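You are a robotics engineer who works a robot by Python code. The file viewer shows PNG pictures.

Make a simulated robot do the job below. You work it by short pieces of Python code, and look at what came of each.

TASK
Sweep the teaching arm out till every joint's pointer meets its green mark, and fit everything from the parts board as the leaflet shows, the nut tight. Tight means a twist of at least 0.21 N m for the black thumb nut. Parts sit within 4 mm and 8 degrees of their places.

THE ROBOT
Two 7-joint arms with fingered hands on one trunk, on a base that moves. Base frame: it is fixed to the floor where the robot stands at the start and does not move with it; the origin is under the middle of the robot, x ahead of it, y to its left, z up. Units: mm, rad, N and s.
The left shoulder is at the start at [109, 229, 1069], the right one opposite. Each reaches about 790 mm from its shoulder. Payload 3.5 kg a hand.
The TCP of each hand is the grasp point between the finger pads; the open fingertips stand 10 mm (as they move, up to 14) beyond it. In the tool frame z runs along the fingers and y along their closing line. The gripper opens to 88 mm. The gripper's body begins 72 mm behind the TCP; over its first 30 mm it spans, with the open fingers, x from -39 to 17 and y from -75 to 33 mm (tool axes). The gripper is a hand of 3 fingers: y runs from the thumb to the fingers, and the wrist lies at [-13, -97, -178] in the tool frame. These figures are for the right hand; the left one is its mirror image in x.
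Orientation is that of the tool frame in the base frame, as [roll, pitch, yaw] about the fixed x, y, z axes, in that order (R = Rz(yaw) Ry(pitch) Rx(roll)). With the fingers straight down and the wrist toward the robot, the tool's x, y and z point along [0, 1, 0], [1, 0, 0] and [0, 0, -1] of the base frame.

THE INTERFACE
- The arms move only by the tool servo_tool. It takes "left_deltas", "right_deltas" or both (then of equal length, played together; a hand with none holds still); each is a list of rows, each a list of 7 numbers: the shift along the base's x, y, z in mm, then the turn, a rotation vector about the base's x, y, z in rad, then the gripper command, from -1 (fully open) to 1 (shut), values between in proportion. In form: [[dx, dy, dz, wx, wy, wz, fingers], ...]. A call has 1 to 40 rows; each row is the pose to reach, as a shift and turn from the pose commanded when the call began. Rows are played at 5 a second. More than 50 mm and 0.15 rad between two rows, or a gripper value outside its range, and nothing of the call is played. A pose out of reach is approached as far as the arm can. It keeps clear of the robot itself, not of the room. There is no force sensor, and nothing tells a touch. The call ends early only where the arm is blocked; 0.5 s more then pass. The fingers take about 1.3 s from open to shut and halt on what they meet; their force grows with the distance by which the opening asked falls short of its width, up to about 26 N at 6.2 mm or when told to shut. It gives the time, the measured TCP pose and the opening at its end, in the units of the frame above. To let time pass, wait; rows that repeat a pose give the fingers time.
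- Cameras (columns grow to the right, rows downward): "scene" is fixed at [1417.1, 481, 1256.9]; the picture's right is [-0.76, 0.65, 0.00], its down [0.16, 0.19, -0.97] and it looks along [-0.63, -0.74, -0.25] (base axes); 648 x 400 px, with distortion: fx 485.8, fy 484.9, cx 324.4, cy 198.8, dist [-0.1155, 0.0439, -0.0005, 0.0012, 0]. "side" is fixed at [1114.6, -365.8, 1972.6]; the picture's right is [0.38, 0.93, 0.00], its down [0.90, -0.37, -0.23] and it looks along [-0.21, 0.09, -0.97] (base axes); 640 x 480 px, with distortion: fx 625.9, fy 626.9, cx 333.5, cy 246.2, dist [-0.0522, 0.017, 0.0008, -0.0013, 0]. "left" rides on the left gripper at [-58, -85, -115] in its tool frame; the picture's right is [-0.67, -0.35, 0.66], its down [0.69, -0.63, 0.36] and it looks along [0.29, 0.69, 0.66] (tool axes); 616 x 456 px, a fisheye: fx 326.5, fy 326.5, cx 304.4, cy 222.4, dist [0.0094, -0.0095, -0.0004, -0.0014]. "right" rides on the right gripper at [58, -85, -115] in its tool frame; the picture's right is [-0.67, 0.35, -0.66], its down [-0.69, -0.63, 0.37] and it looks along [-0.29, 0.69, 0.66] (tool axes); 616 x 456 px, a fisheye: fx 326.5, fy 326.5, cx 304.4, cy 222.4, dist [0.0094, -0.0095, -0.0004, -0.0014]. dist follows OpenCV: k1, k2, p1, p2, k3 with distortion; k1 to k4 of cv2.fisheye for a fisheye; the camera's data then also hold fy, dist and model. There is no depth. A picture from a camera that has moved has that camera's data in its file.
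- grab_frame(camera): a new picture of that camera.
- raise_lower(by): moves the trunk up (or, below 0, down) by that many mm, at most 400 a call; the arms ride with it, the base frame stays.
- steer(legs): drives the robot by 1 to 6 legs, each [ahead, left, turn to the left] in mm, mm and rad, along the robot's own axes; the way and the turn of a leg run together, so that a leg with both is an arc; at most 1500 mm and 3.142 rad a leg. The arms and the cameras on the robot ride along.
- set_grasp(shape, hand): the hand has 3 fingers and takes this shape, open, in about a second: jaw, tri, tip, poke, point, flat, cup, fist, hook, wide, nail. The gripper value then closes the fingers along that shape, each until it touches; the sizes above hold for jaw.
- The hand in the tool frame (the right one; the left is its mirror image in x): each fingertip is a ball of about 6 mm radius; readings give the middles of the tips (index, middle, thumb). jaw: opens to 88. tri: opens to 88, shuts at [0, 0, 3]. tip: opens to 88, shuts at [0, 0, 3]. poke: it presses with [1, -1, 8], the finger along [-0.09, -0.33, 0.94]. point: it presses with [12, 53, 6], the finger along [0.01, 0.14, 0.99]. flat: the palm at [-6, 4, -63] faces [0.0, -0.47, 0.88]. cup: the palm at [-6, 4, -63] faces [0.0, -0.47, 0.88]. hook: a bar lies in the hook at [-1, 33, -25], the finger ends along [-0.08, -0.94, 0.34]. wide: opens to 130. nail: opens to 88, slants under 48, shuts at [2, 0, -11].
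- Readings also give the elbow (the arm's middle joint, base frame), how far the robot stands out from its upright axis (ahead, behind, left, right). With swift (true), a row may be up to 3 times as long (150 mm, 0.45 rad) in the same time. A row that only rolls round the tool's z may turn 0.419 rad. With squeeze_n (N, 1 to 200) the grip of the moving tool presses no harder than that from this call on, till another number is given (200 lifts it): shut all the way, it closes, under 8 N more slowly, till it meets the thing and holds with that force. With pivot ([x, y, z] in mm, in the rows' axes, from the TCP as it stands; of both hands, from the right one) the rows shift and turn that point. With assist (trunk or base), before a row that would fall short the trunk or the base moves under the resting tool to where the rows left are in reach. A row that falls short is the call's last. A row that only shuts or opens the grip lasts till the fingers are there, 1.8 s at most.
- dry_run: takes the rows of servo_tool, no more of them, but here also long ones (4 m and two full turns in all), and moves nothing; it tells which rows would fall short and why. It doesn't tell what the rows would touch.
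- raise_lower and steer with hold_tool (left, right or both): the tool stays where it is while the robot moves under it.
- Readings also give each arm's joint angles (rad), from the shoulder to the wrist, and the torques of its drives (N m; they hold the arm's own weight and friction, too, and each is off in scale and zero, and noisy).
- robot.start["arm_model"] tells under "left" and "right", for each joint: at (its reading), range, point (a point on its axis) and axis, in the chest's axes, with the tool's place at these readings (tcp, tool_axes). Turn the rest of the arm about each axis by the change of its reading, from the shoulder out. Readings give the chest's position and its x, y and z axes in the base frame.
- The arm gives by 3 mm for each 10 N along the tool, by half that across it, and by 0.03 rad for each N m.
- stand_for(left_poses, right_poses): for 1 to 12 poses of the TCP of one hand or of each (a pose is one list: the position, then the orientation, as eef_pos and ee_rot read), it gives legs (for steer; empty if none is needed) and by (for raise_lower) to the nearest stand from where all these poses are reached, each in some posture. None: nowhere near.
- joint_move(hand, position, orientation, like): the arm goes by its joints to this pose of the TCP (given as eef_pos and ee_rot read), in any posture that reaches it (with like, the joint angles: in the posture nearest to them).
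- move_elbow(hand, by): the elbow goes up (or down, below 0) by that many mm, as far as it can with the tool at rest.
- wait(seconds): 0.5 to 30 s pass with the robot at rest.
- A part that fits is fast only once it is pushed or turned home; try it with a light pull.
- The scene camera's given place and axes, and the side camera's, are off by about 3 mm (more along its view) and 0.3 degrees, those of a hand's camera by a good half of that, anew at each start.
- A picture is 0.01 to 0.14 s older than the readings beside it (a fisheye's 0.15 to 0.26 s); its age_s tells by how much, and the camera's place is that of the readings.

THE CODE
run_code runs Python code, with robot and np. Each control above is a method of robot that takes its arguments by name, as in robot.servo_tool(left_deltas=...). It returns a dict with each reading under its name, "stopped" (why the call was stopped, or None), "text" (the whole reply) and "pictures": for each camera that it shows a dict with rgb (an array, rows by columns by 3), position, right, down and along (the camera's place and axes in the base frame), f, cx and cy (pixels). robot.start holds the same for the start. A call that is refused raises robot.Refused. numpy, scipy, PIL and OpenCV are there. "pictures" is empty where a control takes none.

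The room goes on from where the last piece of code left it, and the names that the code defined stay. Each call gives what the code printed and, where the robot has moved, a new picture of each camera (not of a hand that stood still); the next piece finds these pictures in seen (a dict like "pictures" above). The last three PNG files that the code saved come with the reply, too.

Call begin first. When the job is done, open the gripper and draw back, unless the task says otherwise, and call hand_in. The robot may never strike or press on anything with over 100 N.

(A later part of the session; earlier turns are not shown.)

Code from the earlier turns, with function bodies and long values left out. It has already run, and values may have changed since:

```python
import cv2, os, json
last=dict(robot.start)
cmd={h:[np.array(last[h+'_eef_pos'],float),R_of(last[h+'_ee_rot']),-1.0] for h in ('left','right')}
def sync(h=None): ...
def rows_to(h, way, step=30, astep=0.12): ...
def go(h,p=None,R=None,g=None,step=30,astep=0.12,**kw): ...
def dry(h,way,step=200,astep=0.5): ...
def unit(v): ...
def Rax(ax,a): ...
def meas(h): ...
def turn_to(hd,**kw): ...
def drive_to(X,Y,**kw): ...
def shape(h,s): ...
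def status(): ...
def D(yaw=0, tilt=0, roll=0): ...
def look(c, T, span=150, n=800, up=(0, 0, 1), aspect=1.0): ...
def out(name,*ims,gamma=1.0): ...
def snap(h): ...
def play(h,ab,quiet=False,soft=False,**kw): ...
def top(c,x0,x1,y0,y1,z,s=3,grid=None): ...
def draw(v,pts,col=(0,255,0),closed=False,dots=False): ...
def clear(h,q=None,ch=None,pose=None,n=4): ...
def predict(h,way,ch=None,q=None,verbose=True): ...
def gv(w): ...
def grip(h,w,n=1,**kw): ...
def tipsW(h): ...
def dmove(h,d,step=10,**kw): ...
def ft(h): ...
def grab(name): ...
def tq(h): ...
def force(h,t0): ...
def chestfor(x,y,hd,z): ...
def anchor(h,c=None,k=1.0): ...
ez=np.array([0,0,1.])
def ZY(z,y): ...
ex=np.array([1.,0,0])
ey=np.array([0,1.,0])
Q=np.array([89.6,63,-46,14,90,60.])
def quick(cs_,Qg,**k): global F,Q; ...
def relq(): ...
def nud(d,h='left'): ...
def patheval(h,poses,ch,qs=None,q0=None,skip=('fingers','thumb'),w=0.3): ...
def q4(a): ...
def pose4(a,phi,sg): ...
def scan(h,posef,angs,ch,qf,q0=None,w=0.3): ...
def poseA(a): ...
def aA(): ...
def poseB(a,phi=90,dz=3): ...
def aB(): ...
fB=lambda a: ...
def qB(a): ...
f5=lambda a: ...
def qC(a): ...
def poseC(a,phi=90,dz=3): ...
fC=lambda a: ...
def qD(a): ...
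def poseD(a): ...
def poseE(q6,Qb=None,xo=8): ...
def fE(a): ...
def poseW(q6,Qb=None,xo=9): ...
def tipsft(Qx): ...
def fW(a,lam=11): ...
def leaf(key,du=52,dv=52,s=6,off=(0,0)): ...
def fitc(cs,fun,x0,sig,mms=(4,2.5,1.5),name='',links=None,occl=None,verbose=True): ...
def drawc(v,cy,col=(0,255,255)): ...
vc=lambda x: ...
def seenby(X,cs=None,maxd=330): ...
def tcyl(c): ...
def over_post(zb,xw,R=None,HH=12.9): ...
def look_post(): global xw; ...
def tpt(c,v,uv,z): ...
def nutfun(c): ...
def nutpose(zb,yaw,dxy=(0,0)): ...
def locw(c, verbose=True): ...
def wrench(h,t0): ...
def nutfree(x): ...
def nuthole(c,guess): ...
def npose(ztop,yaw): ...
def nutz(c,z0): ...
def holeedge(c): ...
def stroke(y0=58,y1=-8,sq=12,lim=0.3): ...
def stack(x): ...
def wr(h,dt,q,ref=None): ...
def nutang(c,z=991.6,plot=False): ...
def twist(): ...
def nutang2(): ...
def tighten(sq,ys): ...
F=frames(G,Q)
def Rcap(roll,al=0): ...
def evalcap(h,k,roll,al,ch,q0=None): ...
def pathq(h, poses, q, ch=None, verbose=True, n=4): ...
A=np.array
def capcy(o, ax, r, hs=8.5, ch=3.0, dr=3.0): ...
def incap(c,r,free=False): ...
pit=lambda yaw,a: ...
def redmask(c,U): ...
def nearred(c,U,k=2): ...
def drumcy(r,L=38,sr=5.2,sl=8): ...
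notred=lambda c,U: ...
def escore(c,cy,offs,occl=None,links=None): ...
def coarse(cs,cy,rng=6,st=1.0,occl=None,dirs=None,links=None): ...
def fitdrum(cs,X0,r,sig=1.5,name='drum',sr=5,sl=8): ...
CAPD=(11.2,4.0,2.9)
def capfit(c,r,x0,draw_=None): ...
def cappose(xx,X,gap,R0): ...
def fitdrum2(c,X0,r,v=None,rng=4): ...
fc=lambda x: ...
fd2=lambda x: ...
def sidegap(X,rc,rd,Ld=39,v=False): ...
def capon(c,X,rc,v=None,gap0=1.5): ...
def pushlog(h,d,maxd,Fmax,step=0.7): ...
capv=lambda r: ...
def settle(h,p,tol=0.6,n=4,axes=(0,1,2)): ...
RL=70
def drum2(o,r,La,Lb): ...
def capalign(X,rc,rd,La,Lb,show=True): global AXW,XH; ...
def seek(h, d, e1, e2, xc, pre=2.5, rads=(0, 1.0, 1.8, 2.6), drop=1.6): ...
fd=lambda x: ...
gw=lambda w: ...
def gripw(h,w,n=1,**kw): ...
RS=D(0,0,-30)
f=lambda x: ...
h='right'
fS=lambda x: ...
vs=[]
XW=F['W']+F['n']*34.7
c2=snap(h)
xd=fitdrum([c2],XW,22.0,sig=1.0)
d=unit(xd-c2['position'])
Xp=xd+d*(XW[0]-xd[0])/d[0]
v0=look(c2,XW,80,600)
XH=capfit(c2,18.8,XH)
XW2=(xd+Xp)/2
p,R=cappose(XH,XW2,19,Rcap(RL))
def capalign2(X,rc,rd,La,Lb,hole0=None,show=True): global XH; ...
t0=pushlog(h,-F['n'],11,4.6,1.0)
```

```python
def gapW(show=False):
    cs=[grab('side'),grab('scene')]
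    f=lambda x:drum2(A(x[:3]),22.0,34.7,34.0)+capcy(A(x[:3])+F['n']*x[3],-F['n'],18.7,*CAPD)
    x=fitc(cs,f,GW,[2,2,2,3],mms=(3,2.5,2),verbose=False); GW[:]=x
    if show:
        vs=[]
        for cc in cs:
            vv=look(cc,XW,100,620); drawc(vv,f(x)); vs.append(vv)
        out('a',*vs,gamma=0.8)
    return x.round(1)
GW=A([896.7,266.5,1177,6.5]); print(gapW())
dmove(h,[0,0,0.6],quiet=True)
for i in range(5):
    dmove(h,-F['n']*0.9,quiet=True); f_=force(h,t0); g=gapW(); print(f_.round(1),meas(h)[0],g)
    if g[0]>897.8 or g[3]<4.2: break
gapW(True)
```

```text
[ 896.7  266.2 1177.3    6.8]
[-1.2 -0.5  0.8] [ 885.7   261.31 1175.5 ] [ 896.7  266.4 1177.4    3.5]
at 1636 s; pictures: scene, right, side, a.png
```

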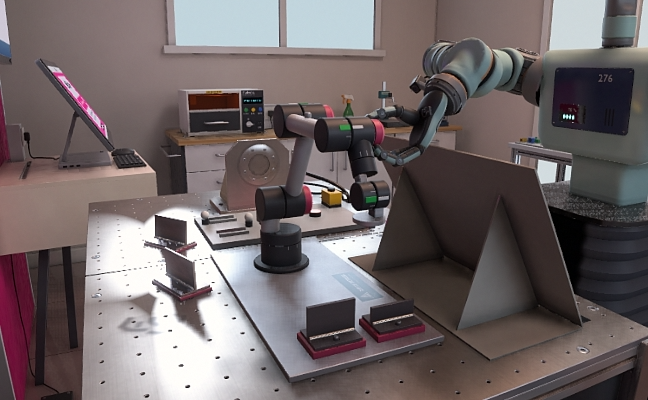

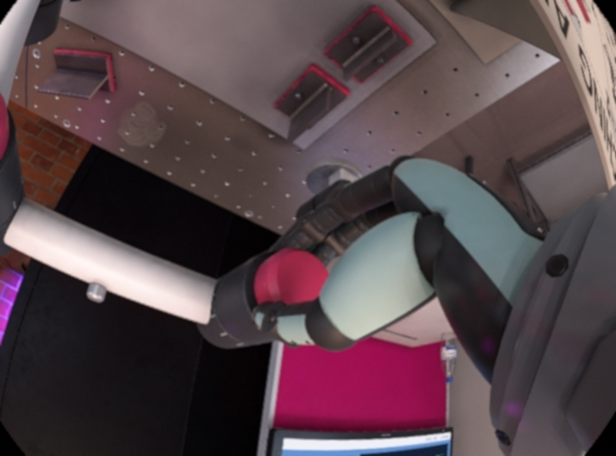

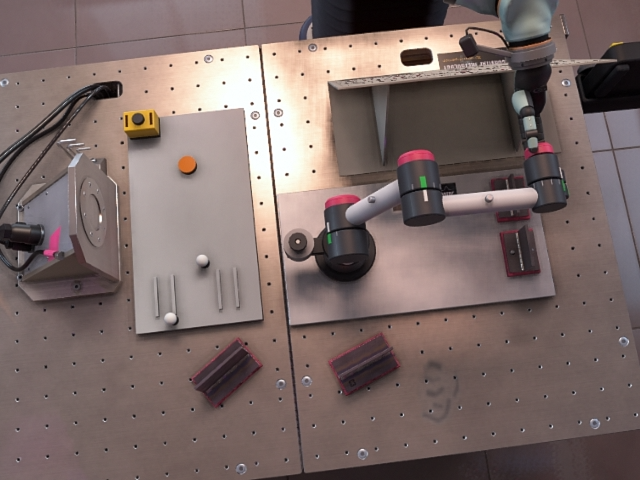

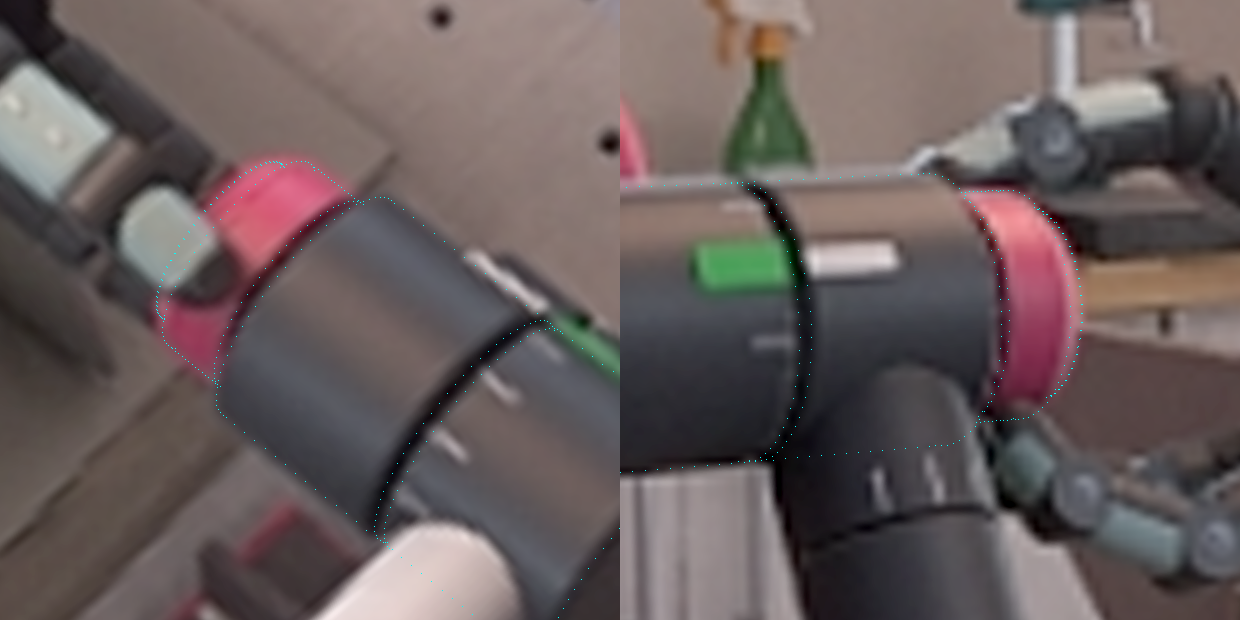

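```python
dmove(h,-F['n']*0.8,quiet=True); print(force(h,t0),gapW())
grip(h,54,2)
go(h,cmd[h][0]+F['n']*25,step=6); print(gapW())
play(h,rows_to(h,[(A([850,240,1250.]),Rcap(RL),None),(A([810,40,1270.]),Rcap(RL),None),(A([790,-20,1290.]),Rcap(10),None),(A([780,-50,1290.]),pit(70,60),None),(A([770,-70,1290.]),pit(45,25),None),(A([720,-100,1290.]),D(0,10),None)],25,0.12))
print(last[h+'_joint angles'],gapW())
h='left'; shape(h,'wide'); gripw(h,108,1,squeeze_n=20); sync(h); cmd[h][2]=gw(108)
XC=A([(896.7-16.5+965.4)/2,266.4,1177.3])
way=[(A([800,350,1350.]),D(0,5,-15),None),(XC-RS[:,2]*50,RS,None)]
dry(h,way+[(XC,RS,None)])
play(h,rows_to(h,way,25,0.1)); print(clear(h))
c=snap(h); anchor(h,c)
fw=lambda x:drum2(A(x[:3]),22.3,34.7,34.0)+capcy(A(x[:3])+F['n']*x[3],-F['n'],18.7,*CAPD)
o=coarse([c],fw([*XW,3]),6,0.75); x=fitc([c],fw,[*(XW+o),3],[1.5,1.5,1.5,2],mms=(2,1.5,1),name='drum, gap')
v=look(c,XC,150,900); drawc(v,fw(x)); out('a',v,gamma=0.8); print(tipsW(h),gapW())
```

```text
[-1.57 -0.46  1.12] [ 896.7  266.4 1177.4    2.7]
right at [ 885.49  261.66 1172.9 ] err [ 1.43 -0.81 -2.71] rerr [-0.03 -0.1   0.04] w 55.5 t 1638.6
right at [ 860.34  260.53 1173.5 ] err [ 1.27 -2.03 -2.11] rerr [ 0.12 -0.38 -0.17] w 53.2 t 1640.1
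[ 896.8  266.3 1177.2    2.2]
right at [ 721.87 -101.83 1289.  ] err [ 1.87 -1.83 -1.  ] rerr [-0.06  0.28 -0.14] w 53.2 t 1650.1
[1.625, 1.464, -1.044, 1.955, 1.813, -1.58, 1.401] [ 896.9  266.2 1177.2    2.3]
every row is in reach
left fingertips at the last pose, as now bent (base frame): [[1017.0, -14.0, 1182.0], [1021.0, -4.0, 1174.0], [904.0, 22.0, 1180.0]]
left at [ 920.96  291.2  1220.1 ] err [-1.84 -0.2  -0.5 ] rerr [ 0.15 -0.13  0.28] w 106.5 t 1656.5
[(17, 'fingers', 'tarm'), (39, 'thumb', 'tarm'), (79, 'palm', 'tarm'), (115, 'wrist', 'tarm')]
drum, gap [ 894.99  267.01 1177.78    1.47] n [185] med px 0.29
[[ 980.56  288.64 1225.1 ]
 [ 980.52  300.73 1218.85]
 [ 861.34  292.78 1223.62]] [ 896.8  266.2 1177.1    2.3]
at 1657 s; pictures: scene, right, left, side, a.png
```

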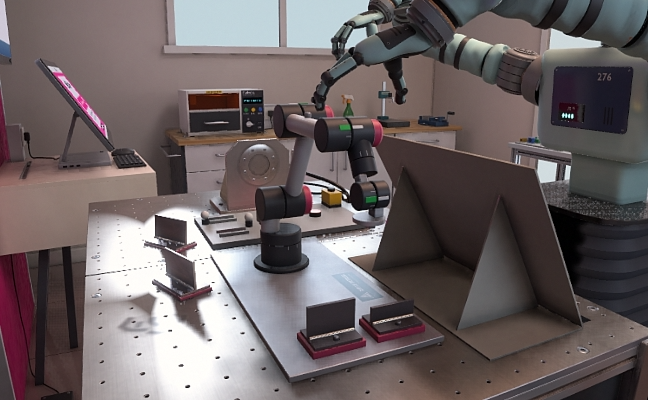

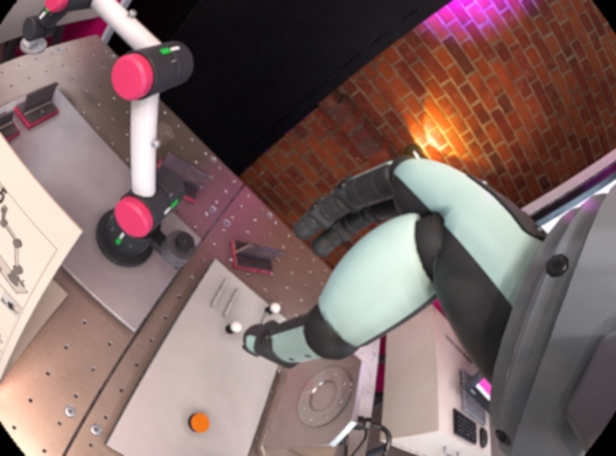

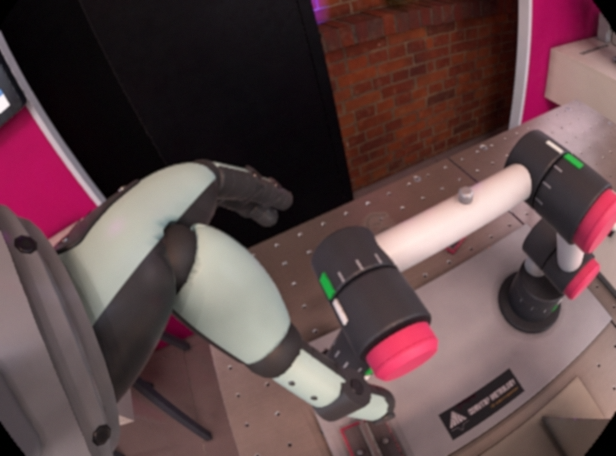

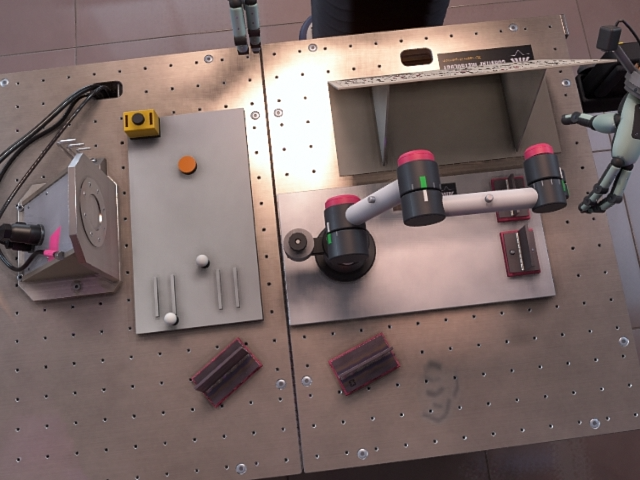

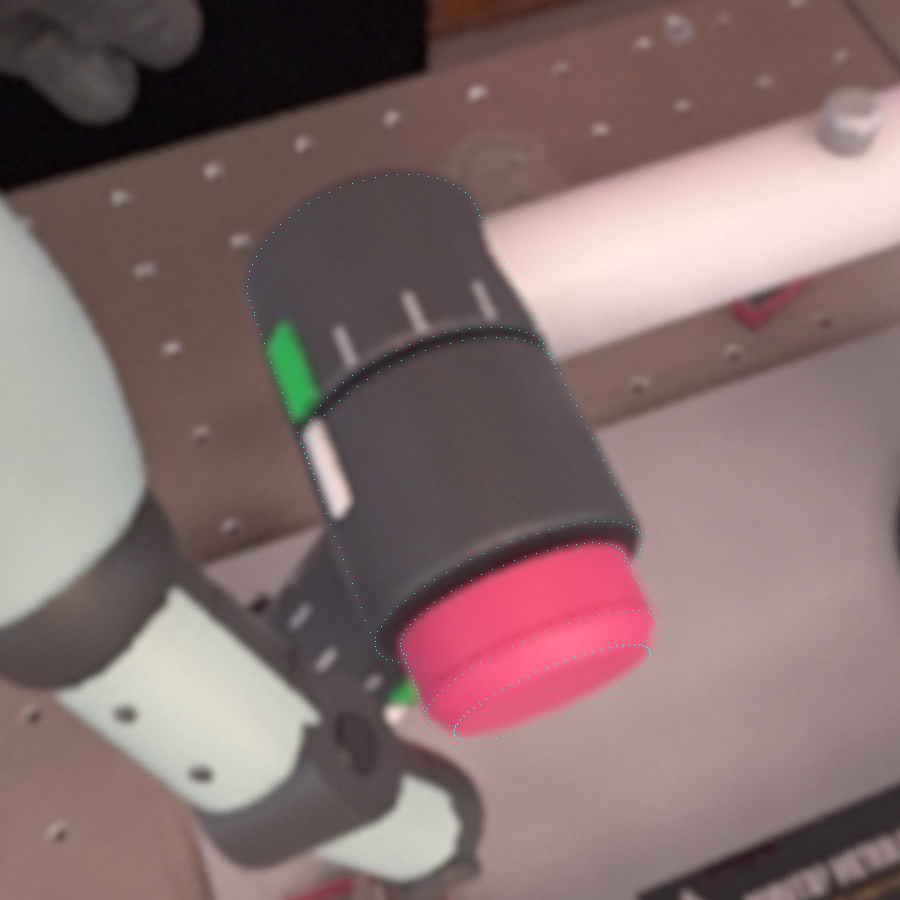

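```python
XC2=A([922.3,266.8,1177.7])-RS[:,2]*2.0
go(h,XC2-RS[:,2]*22,RS,step=10); go(h,XC2,RS,step=6); print(clear(h),gapW())
t0=tq(h)
gripw(h,94,2,squeeze_n=6); ft(h); print(force(h,t0),gapW())
gripw(h,60,3,squeeze_n=6); ft(h); print(force(h,t0),gapW())
gripw(h,60,3,squeeze_n=19); ft(h); print(force(h,t0),gapW())
c2=snap(h)
gripw(h,110,3); go(h,XC2-RS[:,2]*50,RS,step=10); print(gapW())
c=snap(h); x=fitc([c],fw,[895,267,1177.8,1],[1.5,1.5,1.5,2],mms=(2,1.5,1),name='drum, gap')
v=look(c,XC,150,900); drawc(v,fw(x)); out('a',look(c2,XC,150,900),v,gamma=0.8)
```

```text
left at [ 924.12  279.   1199.  ] err [1.82 0.2  0.52] rerr [-0.37  0.13 -0.21] w 106.5 t 1658.1
left at [ 924.62  267.4  1179.4 ] err [ 2.32 -0.4  -0.03] rerr [-0.14  0.18 -0.3 ] w 106.5 t 1659.3
[(-1, 'fingers', 'tarm'), (27, 'thumb', 'tarm'), (31, 'palm', 'tarm'), (69, 'wrist', 'tarm')] [ 896.6  266.1 1177.1    2.1]
left tips [[-5.1, 52.6, -0.2], [9.7, 52.8, 2.3], [0.0, -52.1, -0.5]] w 93.9 tq [20.55, 5.42, 3.52, 0.93, 0.28, 0.09, -0.1]
[-2.76  0.1  -1.35] [ 896.6  266.1 1177.1    2.1]
left tips [[-5.2, 54.2, -0.5], [9.0, 46.5, 4.1], [-0.5, -51.2, 0.8]] w 87.3 tq [19.18, 4.13, 3.06, 1.85, 0.3, -0.1, -0.01]
[-3.38 -1.3  -3.64] [ 896.4  265.9 1176.7    1. ]
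left tips [[-4.9, 53.4, 0.6], [9.0, 46.5, 4.1], [0.1, -50.4, 1.3]] w 86.6 tq [18.44, 3.05, 2.99, 1.9, 0.25, -0.14, -0.09]
[-2.19 -2.61 -5.23] [ 896.3  265.3 1176.5    0.9]
left at [ 924.7   291.23 1223.9 ] err [ 2.4  -1.57  1.17] rerr [-0.31  0.08 -0.19] w 109.9 t 1673.1
[ 896.2  266.3 1176.8    1.3]
drum, gap [ 894.8   265.51 1180.05   -0.53] n [183] med px 0.22
at 1674 s; pictures: scene, left, side, a.png
```

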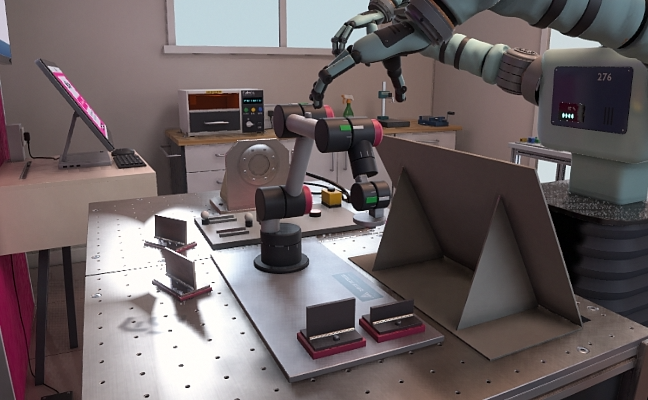

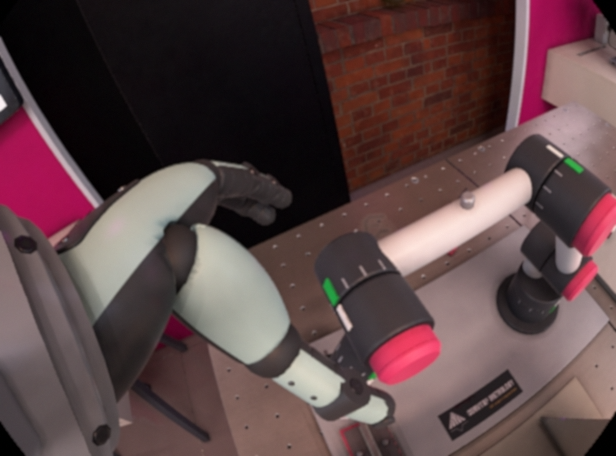

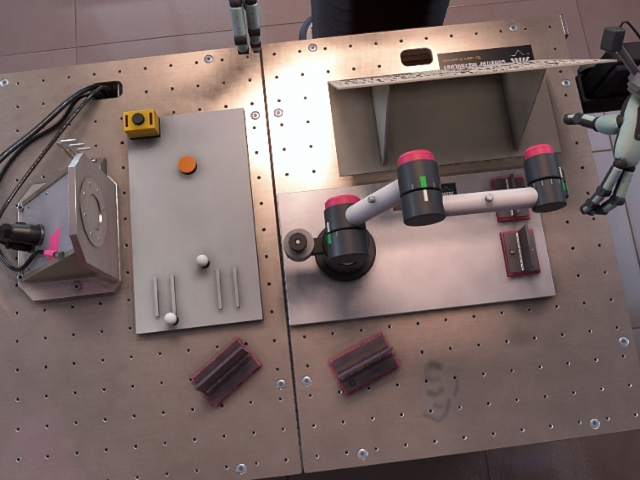

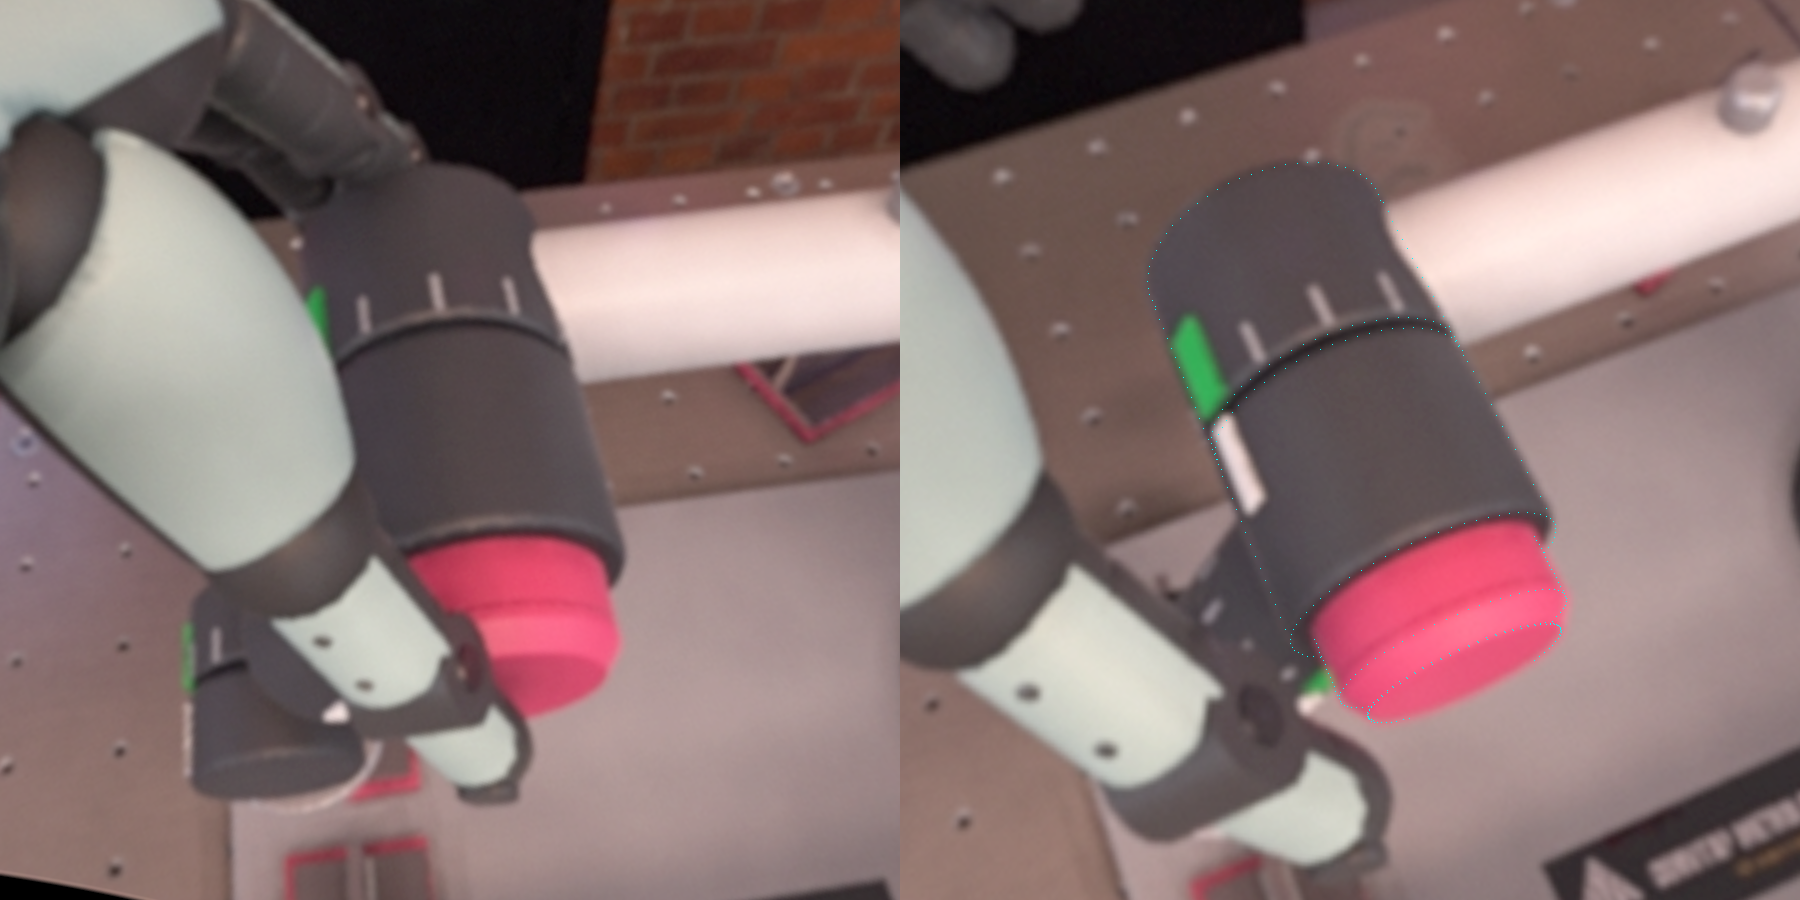

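```python
cL1=c
go(h,A([900,230,1300.]),D(0,0,-25),step=20); cL2=snap(h)
go(h,A([860,150,1310.]),D(-20,0,-25),step=20); cL3=snap(h)
go(h,A([700,380,1400.]),D(0,5),step=25); shape(h,'jaw'); grip(h,50,1)
sd=grab('side'); sc=grab('scene'); quick([sd,sc],Q.copy()); print(relq())
up2=np.cross(F['d2'],F['n'])*-1; up2*=np.sign(up2[2]); bk1=np.cross(F['d1'],F['n']); bk1*=np.sign(bk1[2]); print(up2,bk1)
ST2=F['E']+F['d2']*86-F['n']*17.9+up2*14.06; ST1=F['S']+F['d1']*95+F['n']*21.3+bk1*16.04; print(ST2,ST1)
out('a',*[look(cc,ST2,50,380) for cc in (cL1,cL2,cL3,sd,sc)]); out('b',*[look(cc,ST1,50,380) for cc in (cL1,cL2,cL3,sd,sc)])
print([l for l in last['text'].split('\n') if 'stands out' in l or 'ahead' in l] if 'text' in last else list(last.keys()))
h='right'
for y in (250,330,410):
    for z in (1200,1280,1370):
        ch=chestfor(220,y,0,z); o=[]
        for yaw in (0,15):
            e,m,cl,qa,qb=patheval(h,[(ST2+ez*40,D(yaw)),(ST2+ez*10,D(yaw))],ch); o.append(f"{yaw}: e{e} m{m} q4 {qa[3]} c{cl[0][0]}")
        print(y,z,o)
```

```text
left at [ 901.18  228.49 1299.8 ] err [ 1.18 -1.51 -0.2 ] rerr [ 0.02  0.24 -0.08] w 109.9 t 1675.2
left at [ 859.73  150.56 1310.1 ] err [-0.27  0.56  0.1 ] rerr [ 0.01 -0.03 -0.24] w 109.9 t 1677.8
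left at [ 698.22  380.42 1401.  ] err [-1.78  0.42  1.  ] rerr [-0.23  0.1  -0.25] w 109.9 t 1681.9
left at [ 698.    380.46 1401.  ] err [-2.    0.46  1.  ] rerr [-0.23  0.1  -0.25] w 49.2 t 1684.3
Q [ 89.92  59.42  -1.65 -61.96  -0.48 -28.49] n [459, 684] med res px 0.37
[ 89.9  59.4 -61.1 -60.3  -0.5 -28.5]
[0.   0.03 1.  ] [-0.   -0.86  0.51]
[ 949.13  182.13 1193.32] [ 909.71   33.69 1108.13]
['stands out: [554.0, 244.0, 499.0, 551.0]']
250 1200 ['0: e56.7 m0.4 q4 0.4 c53', '15: e56.4 m0.4 q4 0.4 c48']
250 1280 ['0: e56.3 m0.48 q4 0.5 c43', '15: e59.3 m0.48 q4 0.5 c37']
250 1370 ['0: e53.2 m0.0 q4 0.0 c40', '15: e60.0 m0.0 q4 0.0 c33']
330 1200 ['0: e35.2 m0.04 q4 0.4 c56', '15: e40.2 m0.4 q4 0.4 c53']
330 1280 ['0: e35.8 m0.48 q4 0.5 c49', '15: e42.6 m0.47 q4 0.5 c44']
330 1370 ['0: e31.6 m0.0 q4 0.0 c45', '15: e41.3 m0.0 q4 0.0 c40']
410 1200 ['0: e107.9 m0.0 q4 0.4 c84', '15: e39.4 m0.4 q4 0.4 c54']
410 1280 ['0: e30.0 m0.07 q4 0.5 c55', '15: e41.5 m0.47 q4 0.5 c46']
410 1370 ['0: e25.6 m0.0 q4 0.0 c48', '15: e39.7 m0.0 q4 0.0 c42']
at 1684 s; pictures: scene, left, side, a.png, b.png
```

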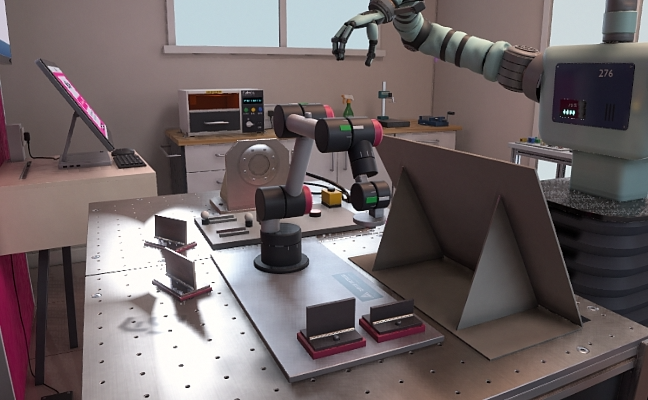

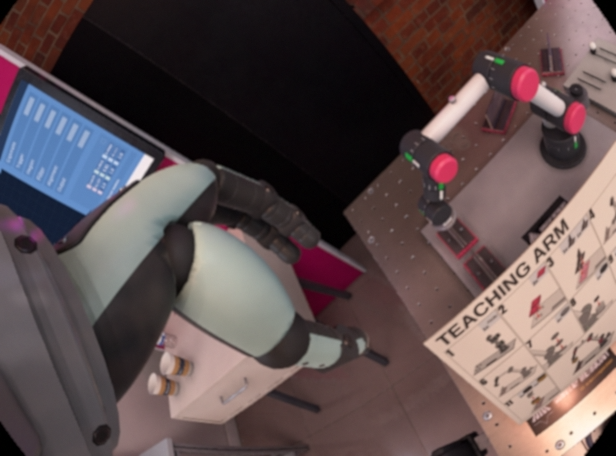

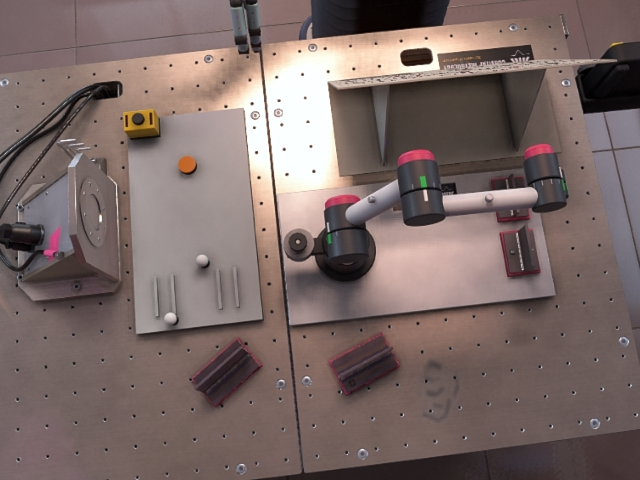

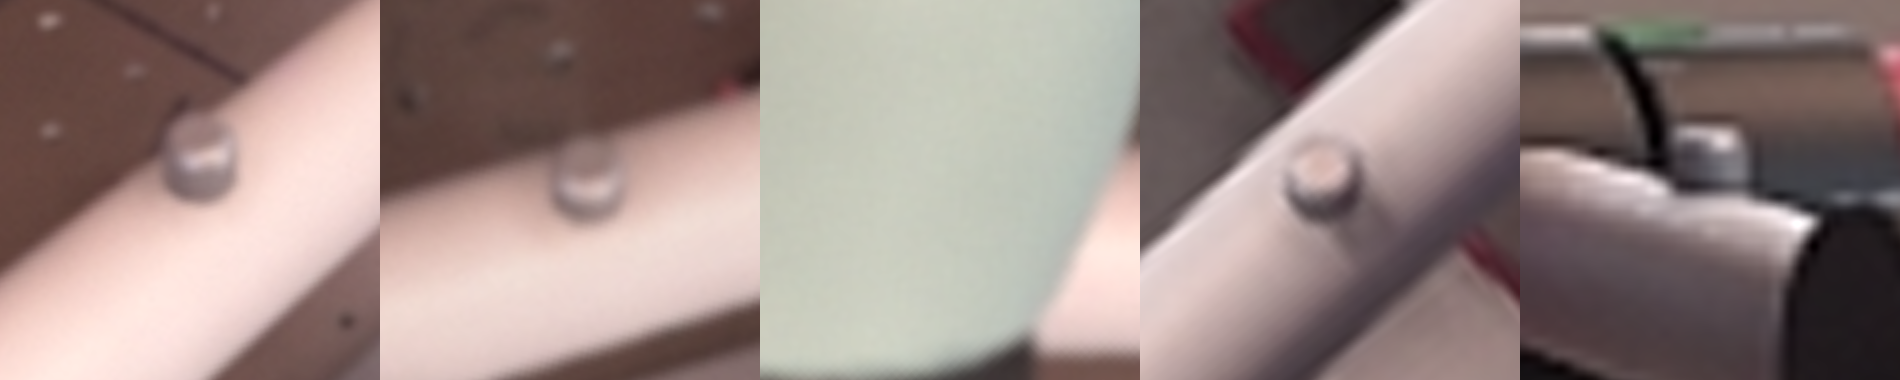

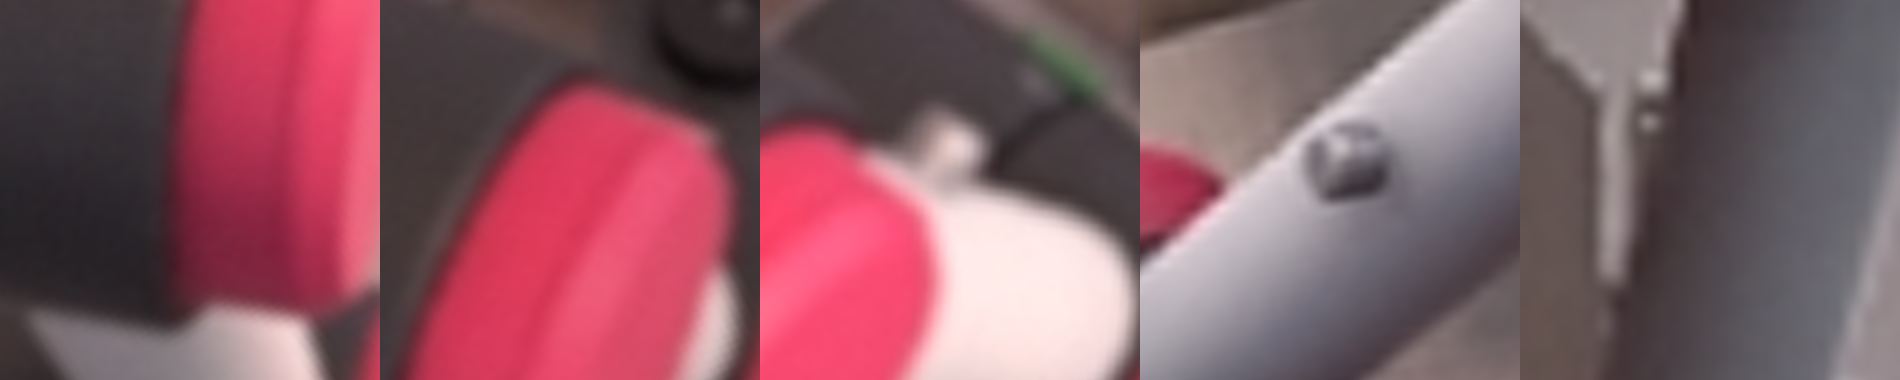

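```python
way=[(A([620,-150,1290.]),D(30,0),None),(A([560,-170,1270.]),D(75,0),None)]
predict(h,way); dry(h,way)
play(h,rows_to(h,way,25,0.1)); c=snap(h)
vs=[]
for z in (882,):
    v=top(c,150,650,-150,450,z,s=1.6,grid=50); vs.append(v)
out('a',cv2.resize(c['rgb'],None,fx=1.6,fy=1.6),*vs,gamma=0.6); print(c['position'])
```

```text
pred right err 61.2 margin 0.0 q [ 1.39  1.9  -1.    1.9   2.86 -1.65 -0.39] elbow [ 283.45 -354.45 1374.44] [(166, 'fingers', 'leaflet'), (184, 'thumb', 'leaflet'), (220, 'palm', 'leaflet'), (250, 'fingers', 'tarm')]
right hand would fall short: row 4 (row 4: joint 5 at its end (1 is at the shoulder); short by 5.0 mm and 0.052 rad; another posture of the arm reaches the last pose; with assist the robot looks for a place from which the rows are in reach)
right fingertips at the last pose, as now bent (base frame): [[505.0, -288.0, 1265.0], [517.0, -295.0, 1266.0], [476.0, -347.0, 1267.0]]
['right hand out of reach, approached as far as the arm can: row 14 (row 14: joint 5 at its end (1 is at the shoulder); short by 6.0 mm and 0.052 rad)']
meas [ 564.32 -173.3  1270.2 ] wanted [ 560. -170. 1270.]
Traceback (most recent call last):
  File "code254", line 3, in <module>
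    play(h,rows_to(h,way,25,0.1)); c=snap(h)
    ~~~~^^^^^^^^^^^^^^^^^^^^^^^^^
  File "code17", line 16, in play
    if not soft: raise Short()
                 ^^^^^^^^^^^^^
Short
at 1688 s; pictures: scene, right, side
```

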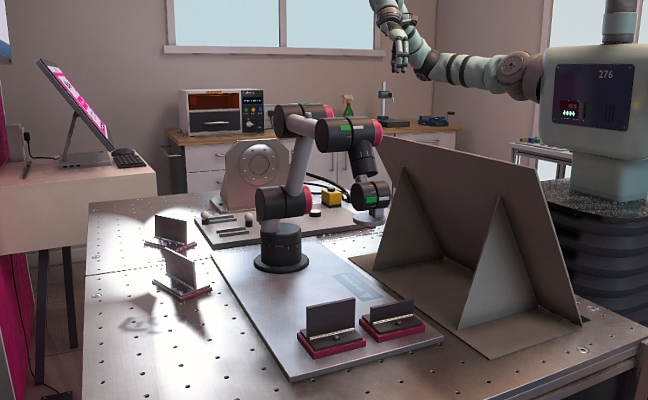

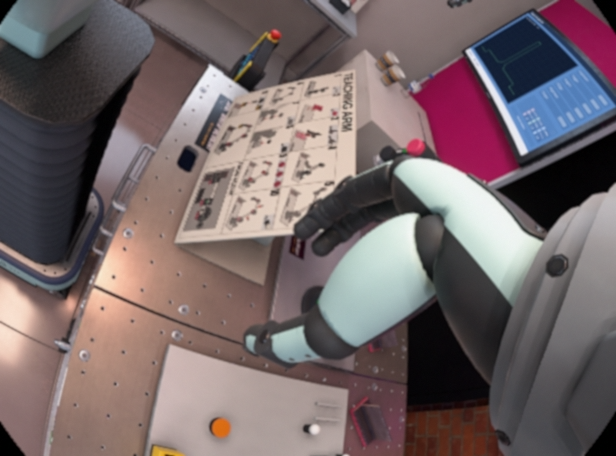

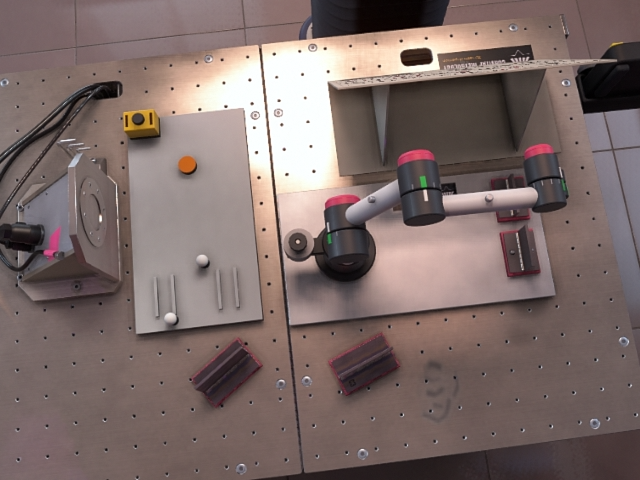

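```python
c=grab(h); print(c['position'])
out('a',look(c,[450,160,700],700,900,up=(0,1,0.01)),look(c,[450,100,200],900,900,up=(0,1,0.01)),gamma=0.6)
go(h,A([680,-120,1290.]),D(10,5),step=25); print(last[h+'_joint angles'])
```

```text
[ 482.48 -237.13 1383.76]
right at [ 684.88 -117.98 1288.1 ] err [ 4.88  2.02 -1.9 ] rerr [ 0.09  0.17 -0.06] w 53.2 t 1690.5
[1.234, 1.436, -0.525, 1.967, 2.012, -1.784, 1.22]
at 1690 s; pictures: scene, right, side, a.png
```

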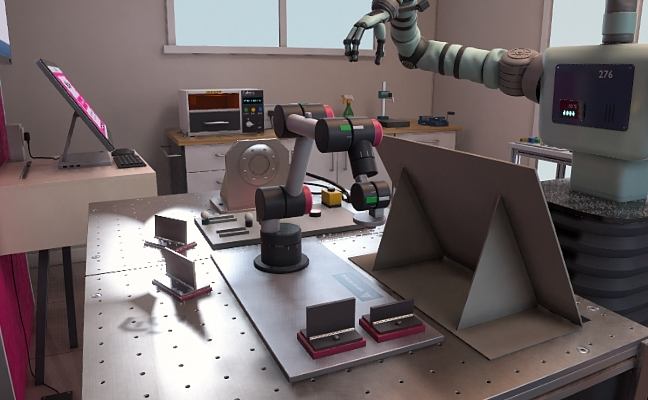

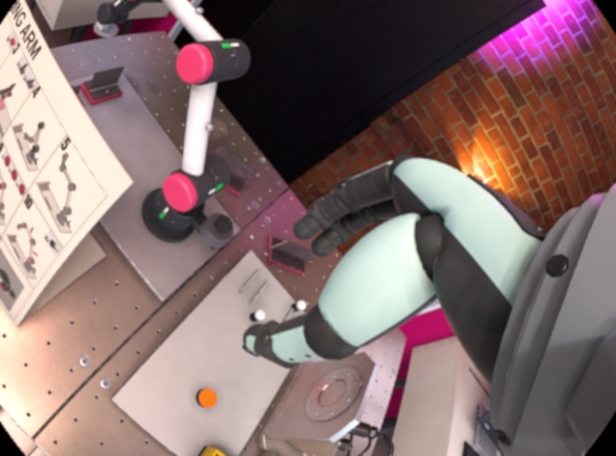

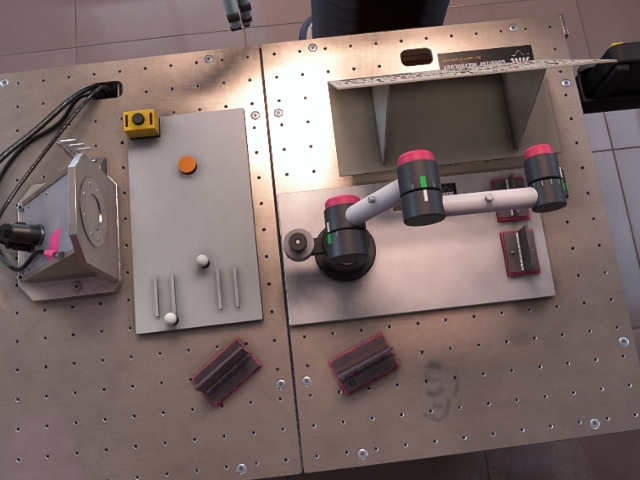

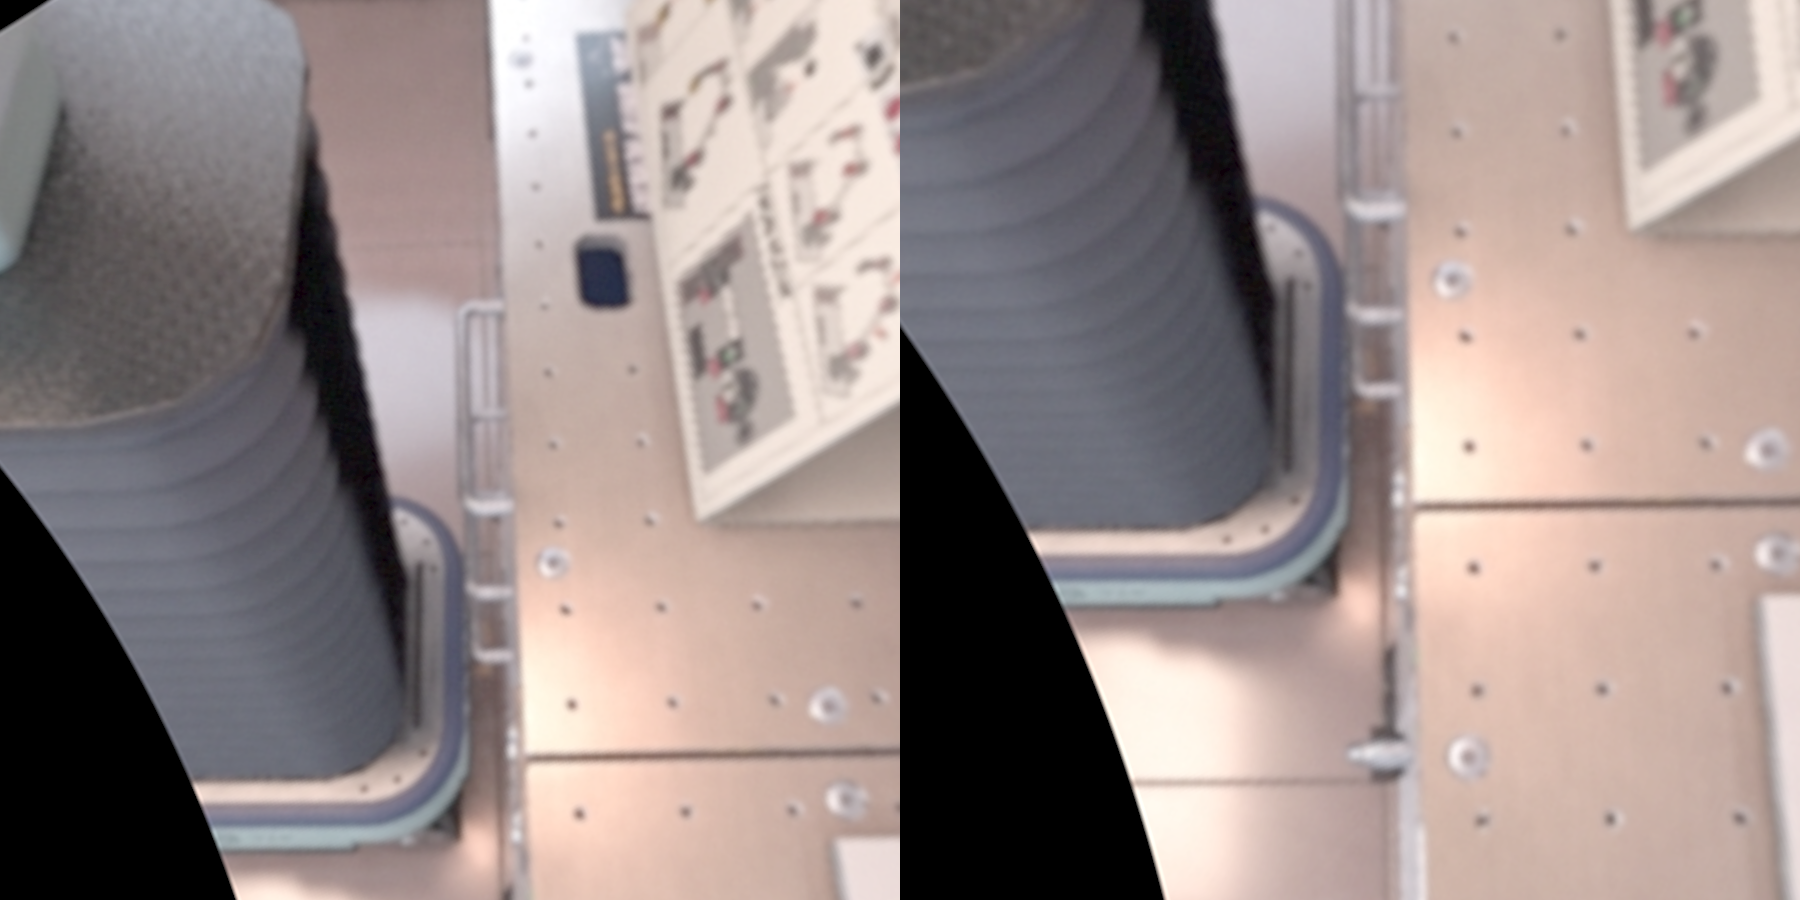

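```python
def standx(hd): 
    a=np.radians(abs(hd)); return 220-150*(np.cos(a)+np.sin(a)-1)-(4 if hd else 0)
def ev(h,poses,ch,q0=None,skipo=('table',)):
    e,m,cl,qa,qb=patheval(h,poses,ch,q0=q0)
    c=[x for x in clear(h,qb,ch,n=30) if not(x[1] in('fingers','thumb') and x[2] in('table','tarm'))][0]
    return f"{'X%d'%e if e>2 else ''}m{m:.2f}/q4 {min(qa[3],qb[3]):.1f}/{c[0]}{c[1][:2]}{c[2][:3]}"
B2=A([1019.4,-309,906.]); B1=A([925.3,-249.4,906.])
for y,hd,z in ((32,0,1100),(32,0,1040),(-60,0,1060),(-30,35,1100),(30,35,1100),(30,35,1040)):
    ch=chestfor(standx(hd),y,hd,z)
    print('B2',y,hd,z,[ (yaw,ev(h,[(B2+ez*50,D(yaw)),(B2,D(yaw))],ch)) for yaw in (-60,-45,0,45)])
for y,hd,z in ((300,35,1250),(370,35,1250),(370,35,1320),(330,45,1250)):
    ch=chestfor(standx(hd),y,hd,z)
    print('ST2',y,hd,z,round(standx(hd)),[(yaw,ev(h,[(ST2+ez*55,D(yaw)),(ST2+ez*10,D(yaw))],ch)) for yaw in (0,20)])
R1=ZY(-bk1,ex)
for y,hd,z in ((32,0,1100),(32,0,1200),(130,0,1200),(30,35,1150)):
    ch=chestfor(standx(hd),y,hd,z)
    print('ST1',y,hd,z,[(a,ev(h,[(ST1+bk1*50,R1@Rax(ez,np.radians(a))),(ST1+bk1*10,R1@Rax(ez,np.radians(a)))],ch)) for a in (-30,0,30)])
```

```text
B2 32 0 1100 [(-60, 'X103m0.49/q4 0.5/39fifix'), (-45, 'X70m0.49/q4 0.5/72catar'), (0, 'X70m0.48/q4 0.5/41patab'), (45, 'X132m0.08/q4 0.1/6fofix')]
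B2 32 0 1040 [(-60, 'X77m0.40/q4 0.4/67pafix'), (-45, 'X43m0.40/q4 0.4/42pafix'), (0, 'X27m0.40/q4 0.4/8fofix'), (45, 'X100m0.00/q4 0.0/-32fofix')]
B2 -60 0 1060 [(-60, 'X92m0.41/q4 0.4/23pafix'), (-45, 'X52m0.41/q4 0.4/40patab'), (0, 'X12m0.11/q4 0.1/42fofix'), (45, 'X78m0.00/q4 0.0/-14fofix')]
B2 -30 35 1100 [(-60, 'X20m0.13/q4 0.2/75pafix'), (-45, 'm0.49/q4 0.5/82wrfix'), (0, 'm0.57/q4 0.6/52fofix'), (45, 'X109m0.00/q4 0.0/-1fofix')]
B2 30 35 1100 [(-60, 'X38m0.40/q4 0.4/70patab'), (-45, 'X5m0.13/q4 0.2/44patab'), (0, 'X110m0.00/q4 0.0/59fofix'), (45, 'X175m0.00/q4 0.0/-5fofix')]
B2 30 35 1040 [(-60, 'X21m0.20/q4 0.2/65pafix'), (-45, 'm0.45/q4 0.5/81patab'), (0, 'm0.23/q4 0.3/19fofix'), (45, 'X181m0.00/q4 0.0/11wrfix')]
ST2 300 35 1250 157 [(0, 'm0.90/q4 0.9/76patar'), (20, 'm0.81/q4 0.8/88patar')]
ST2 370 35 1250 157 [(0, 'm0.90/q4 0.9/53patar'), (20, 'm0.77/q4 0.8/61patar')]
ST2 370 35 1320 157 [(0, 'm0.98/q4 1.0/102patar'), (20, 'm0.86/q4 0.9/57patar')]
ST2 330 45 1250 154 [(0, 'm0.81/q4 1.1/78patar'), (20, 'm0.77/q4 1.0/47patar')]
ST1 32 0 1100 [(-30, 'm0.92/q4 1.1/102patar'), (0, 'm1.04/q4 1.2/57patar'), (30, 'm0.92/q4 1.1/33patar')]
ST1 32 0 1200 [(-30, 'm0.73/q4 0.8/42patar'), (0, 'm0.97/q4 1.0/77patar'), (30, 'm0.91/q4 0.9/84patar')]
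ST1 130 0 1200 [(-30, 'm0.77/q4 0.8/31patar'), (0, 'm0.90/q4 1.0/62patar'), (30, 'm0.90/q4 1.0/54patar')]
ST1 30 35 1150 [(-30, 'm0.72/q4 1.4/78patar'), (0, 'm0.52/q4 1.5/82patar'), (30, 'm0.70/q4 1.5/90patar')]
at 1690 s; pictures: none, as the robot has not moved
```

```python
for y,hd,z in ((-80,35,1060),(-130,35,1060),(-60,45,1060),(-110,45,1060),(-60,45,1110),(-110,45,1110)):
    ch=chestfor(standx(hd),y,hd,z)
    print('B2',y,hd,z,round(standx(hd)),[ (yaw,ev(h,[(B2+ez*50,D(yaw)),(B2,D(yaw))],ch)) for yaw in (-75,-60,-45)],'B1',ev(h,[(B1+ez*50,D(-20)),(B1,D(-20))],ch),'ST1',ev(h,[(ST1+bk1*50,R1),(ST1+bk1*10,R1)],ch))
```

```text
B2 -80 35 1060 157 [(-75, 'X43m0.00/q4 0.0/44fifix'), (-60, 'm0.42/q4 0.5/63pafix'), (-45, 'm0.71/q4 0.7/62fofix')] B1 m0.76/q4 1.6/49fofix ST1 m0.90/q4 1.6/53patar
B2 -130 35 1060 157 [(-75, 'X47m0.00/q4 0.0/63fifix'), (-60, 'm0.42/q4 0.5/63fofix'), (-45, 'm0.73/q4 0.8/42fofix')] B1 m0.87/q4 1.6/23fofix ST1 m1.00/q4 1.5/39patar
B2 -60 45 1060 154 [(-75, 'X13m0.29/q4 0.3/51fifix'), (-60, 'm0.61/q4 0.6/63patab'), (-45, 'm0.80/q4 0.8/62patab')] B1 m0.44/q4 1.6/68fofix ST1 m0.52/q4 1.6/65patar
B2 -110 45 1060 154 [(-75, 'X12m0.00/q4 0.0/57pafix'), (-60, 'm0.68/q4 0.7/69fofix'), (-45, 'm0.87/q4 0.9/36fofix')] B1 m0.53/q4 1.6/60fofix ST1 m0.63/q4 1.6/50patar
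B2 -60 45 1110 154 [(-75, 'X41m0.43/q4 0.5/70fifix'), (-60, 'm0.46/q4 0.5/79patab'), (-45, 'm0.71/q4 0.7/42wrfix')] B1 m0.55/q4 1.6/75fofix ST1 m0.58/q4 1.6/52patar
B2 -110 45 1110 154 [(-75, 'X35m0.23/q4 0.3/50pafix'), (-60, 'm0.54/q4 0.6/77patab'), (-45, 'm0.77/q4 0.8/72fofix')] B1 m0.64/q4 1.6/61fofix ST1 m0.71/q4 1.6/91patar
at 1690 s; pictures: none, as the robot has not moved
```

```python
drive_to(140,165); turn_to(45); drive_to(150,-100); status()
way=[(A([760,-120,1280.]),D(20,5),None),(A([820,-230,1240.]),D(-20,0),gv(34))]
predict(h,way); dry(h,way)
```

```text
base [138.14 167.42  -0.04]
base [139.69 167.45  44.42]
base [147.79 -99.12  44.6 ]
left [ 335.54  386.34 1401.4 ] w 49.5 jaw elbow [  -5.93  349.53 1437.5 ] q [2.047, 1.304, -1.203, 1.7, 2.187, -1.883, 1.482]
right [ 677.47   23.09 1288.9 ] w 53.2 jaw elbow [ 630.84 -327.69 1321.2 ] q [1.232, 1.438, -0.524, 1.967, 2.012, -1.782, 1.216]
base [147.79 -99.12  44.6 ] chest [ 138.86 -113.41 1257.2 ] [-333.0, 122.0]
pred right err 0.0 margin 0.52 q [ 0.86  1.93 -0.62  1.78  1.93 -1.89  1.93] elbow [ 552.84 -434.   1369.41] [(124, 'fingers', 'leaflet'), (142, 'thumb', 'leaflet'), (185, 'fingers', 'tarm'), (188, 'palm', 'leaflet')]
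every row is in reach
right fingertips at the last pose, as now bent (base frame): [[755.0, -460.0, 1237.0], [747.0, -471.0, 1238.0], [698.0, -426.0, 1239.0]]
at 1697 s; pictures: scene, right, left, side
```

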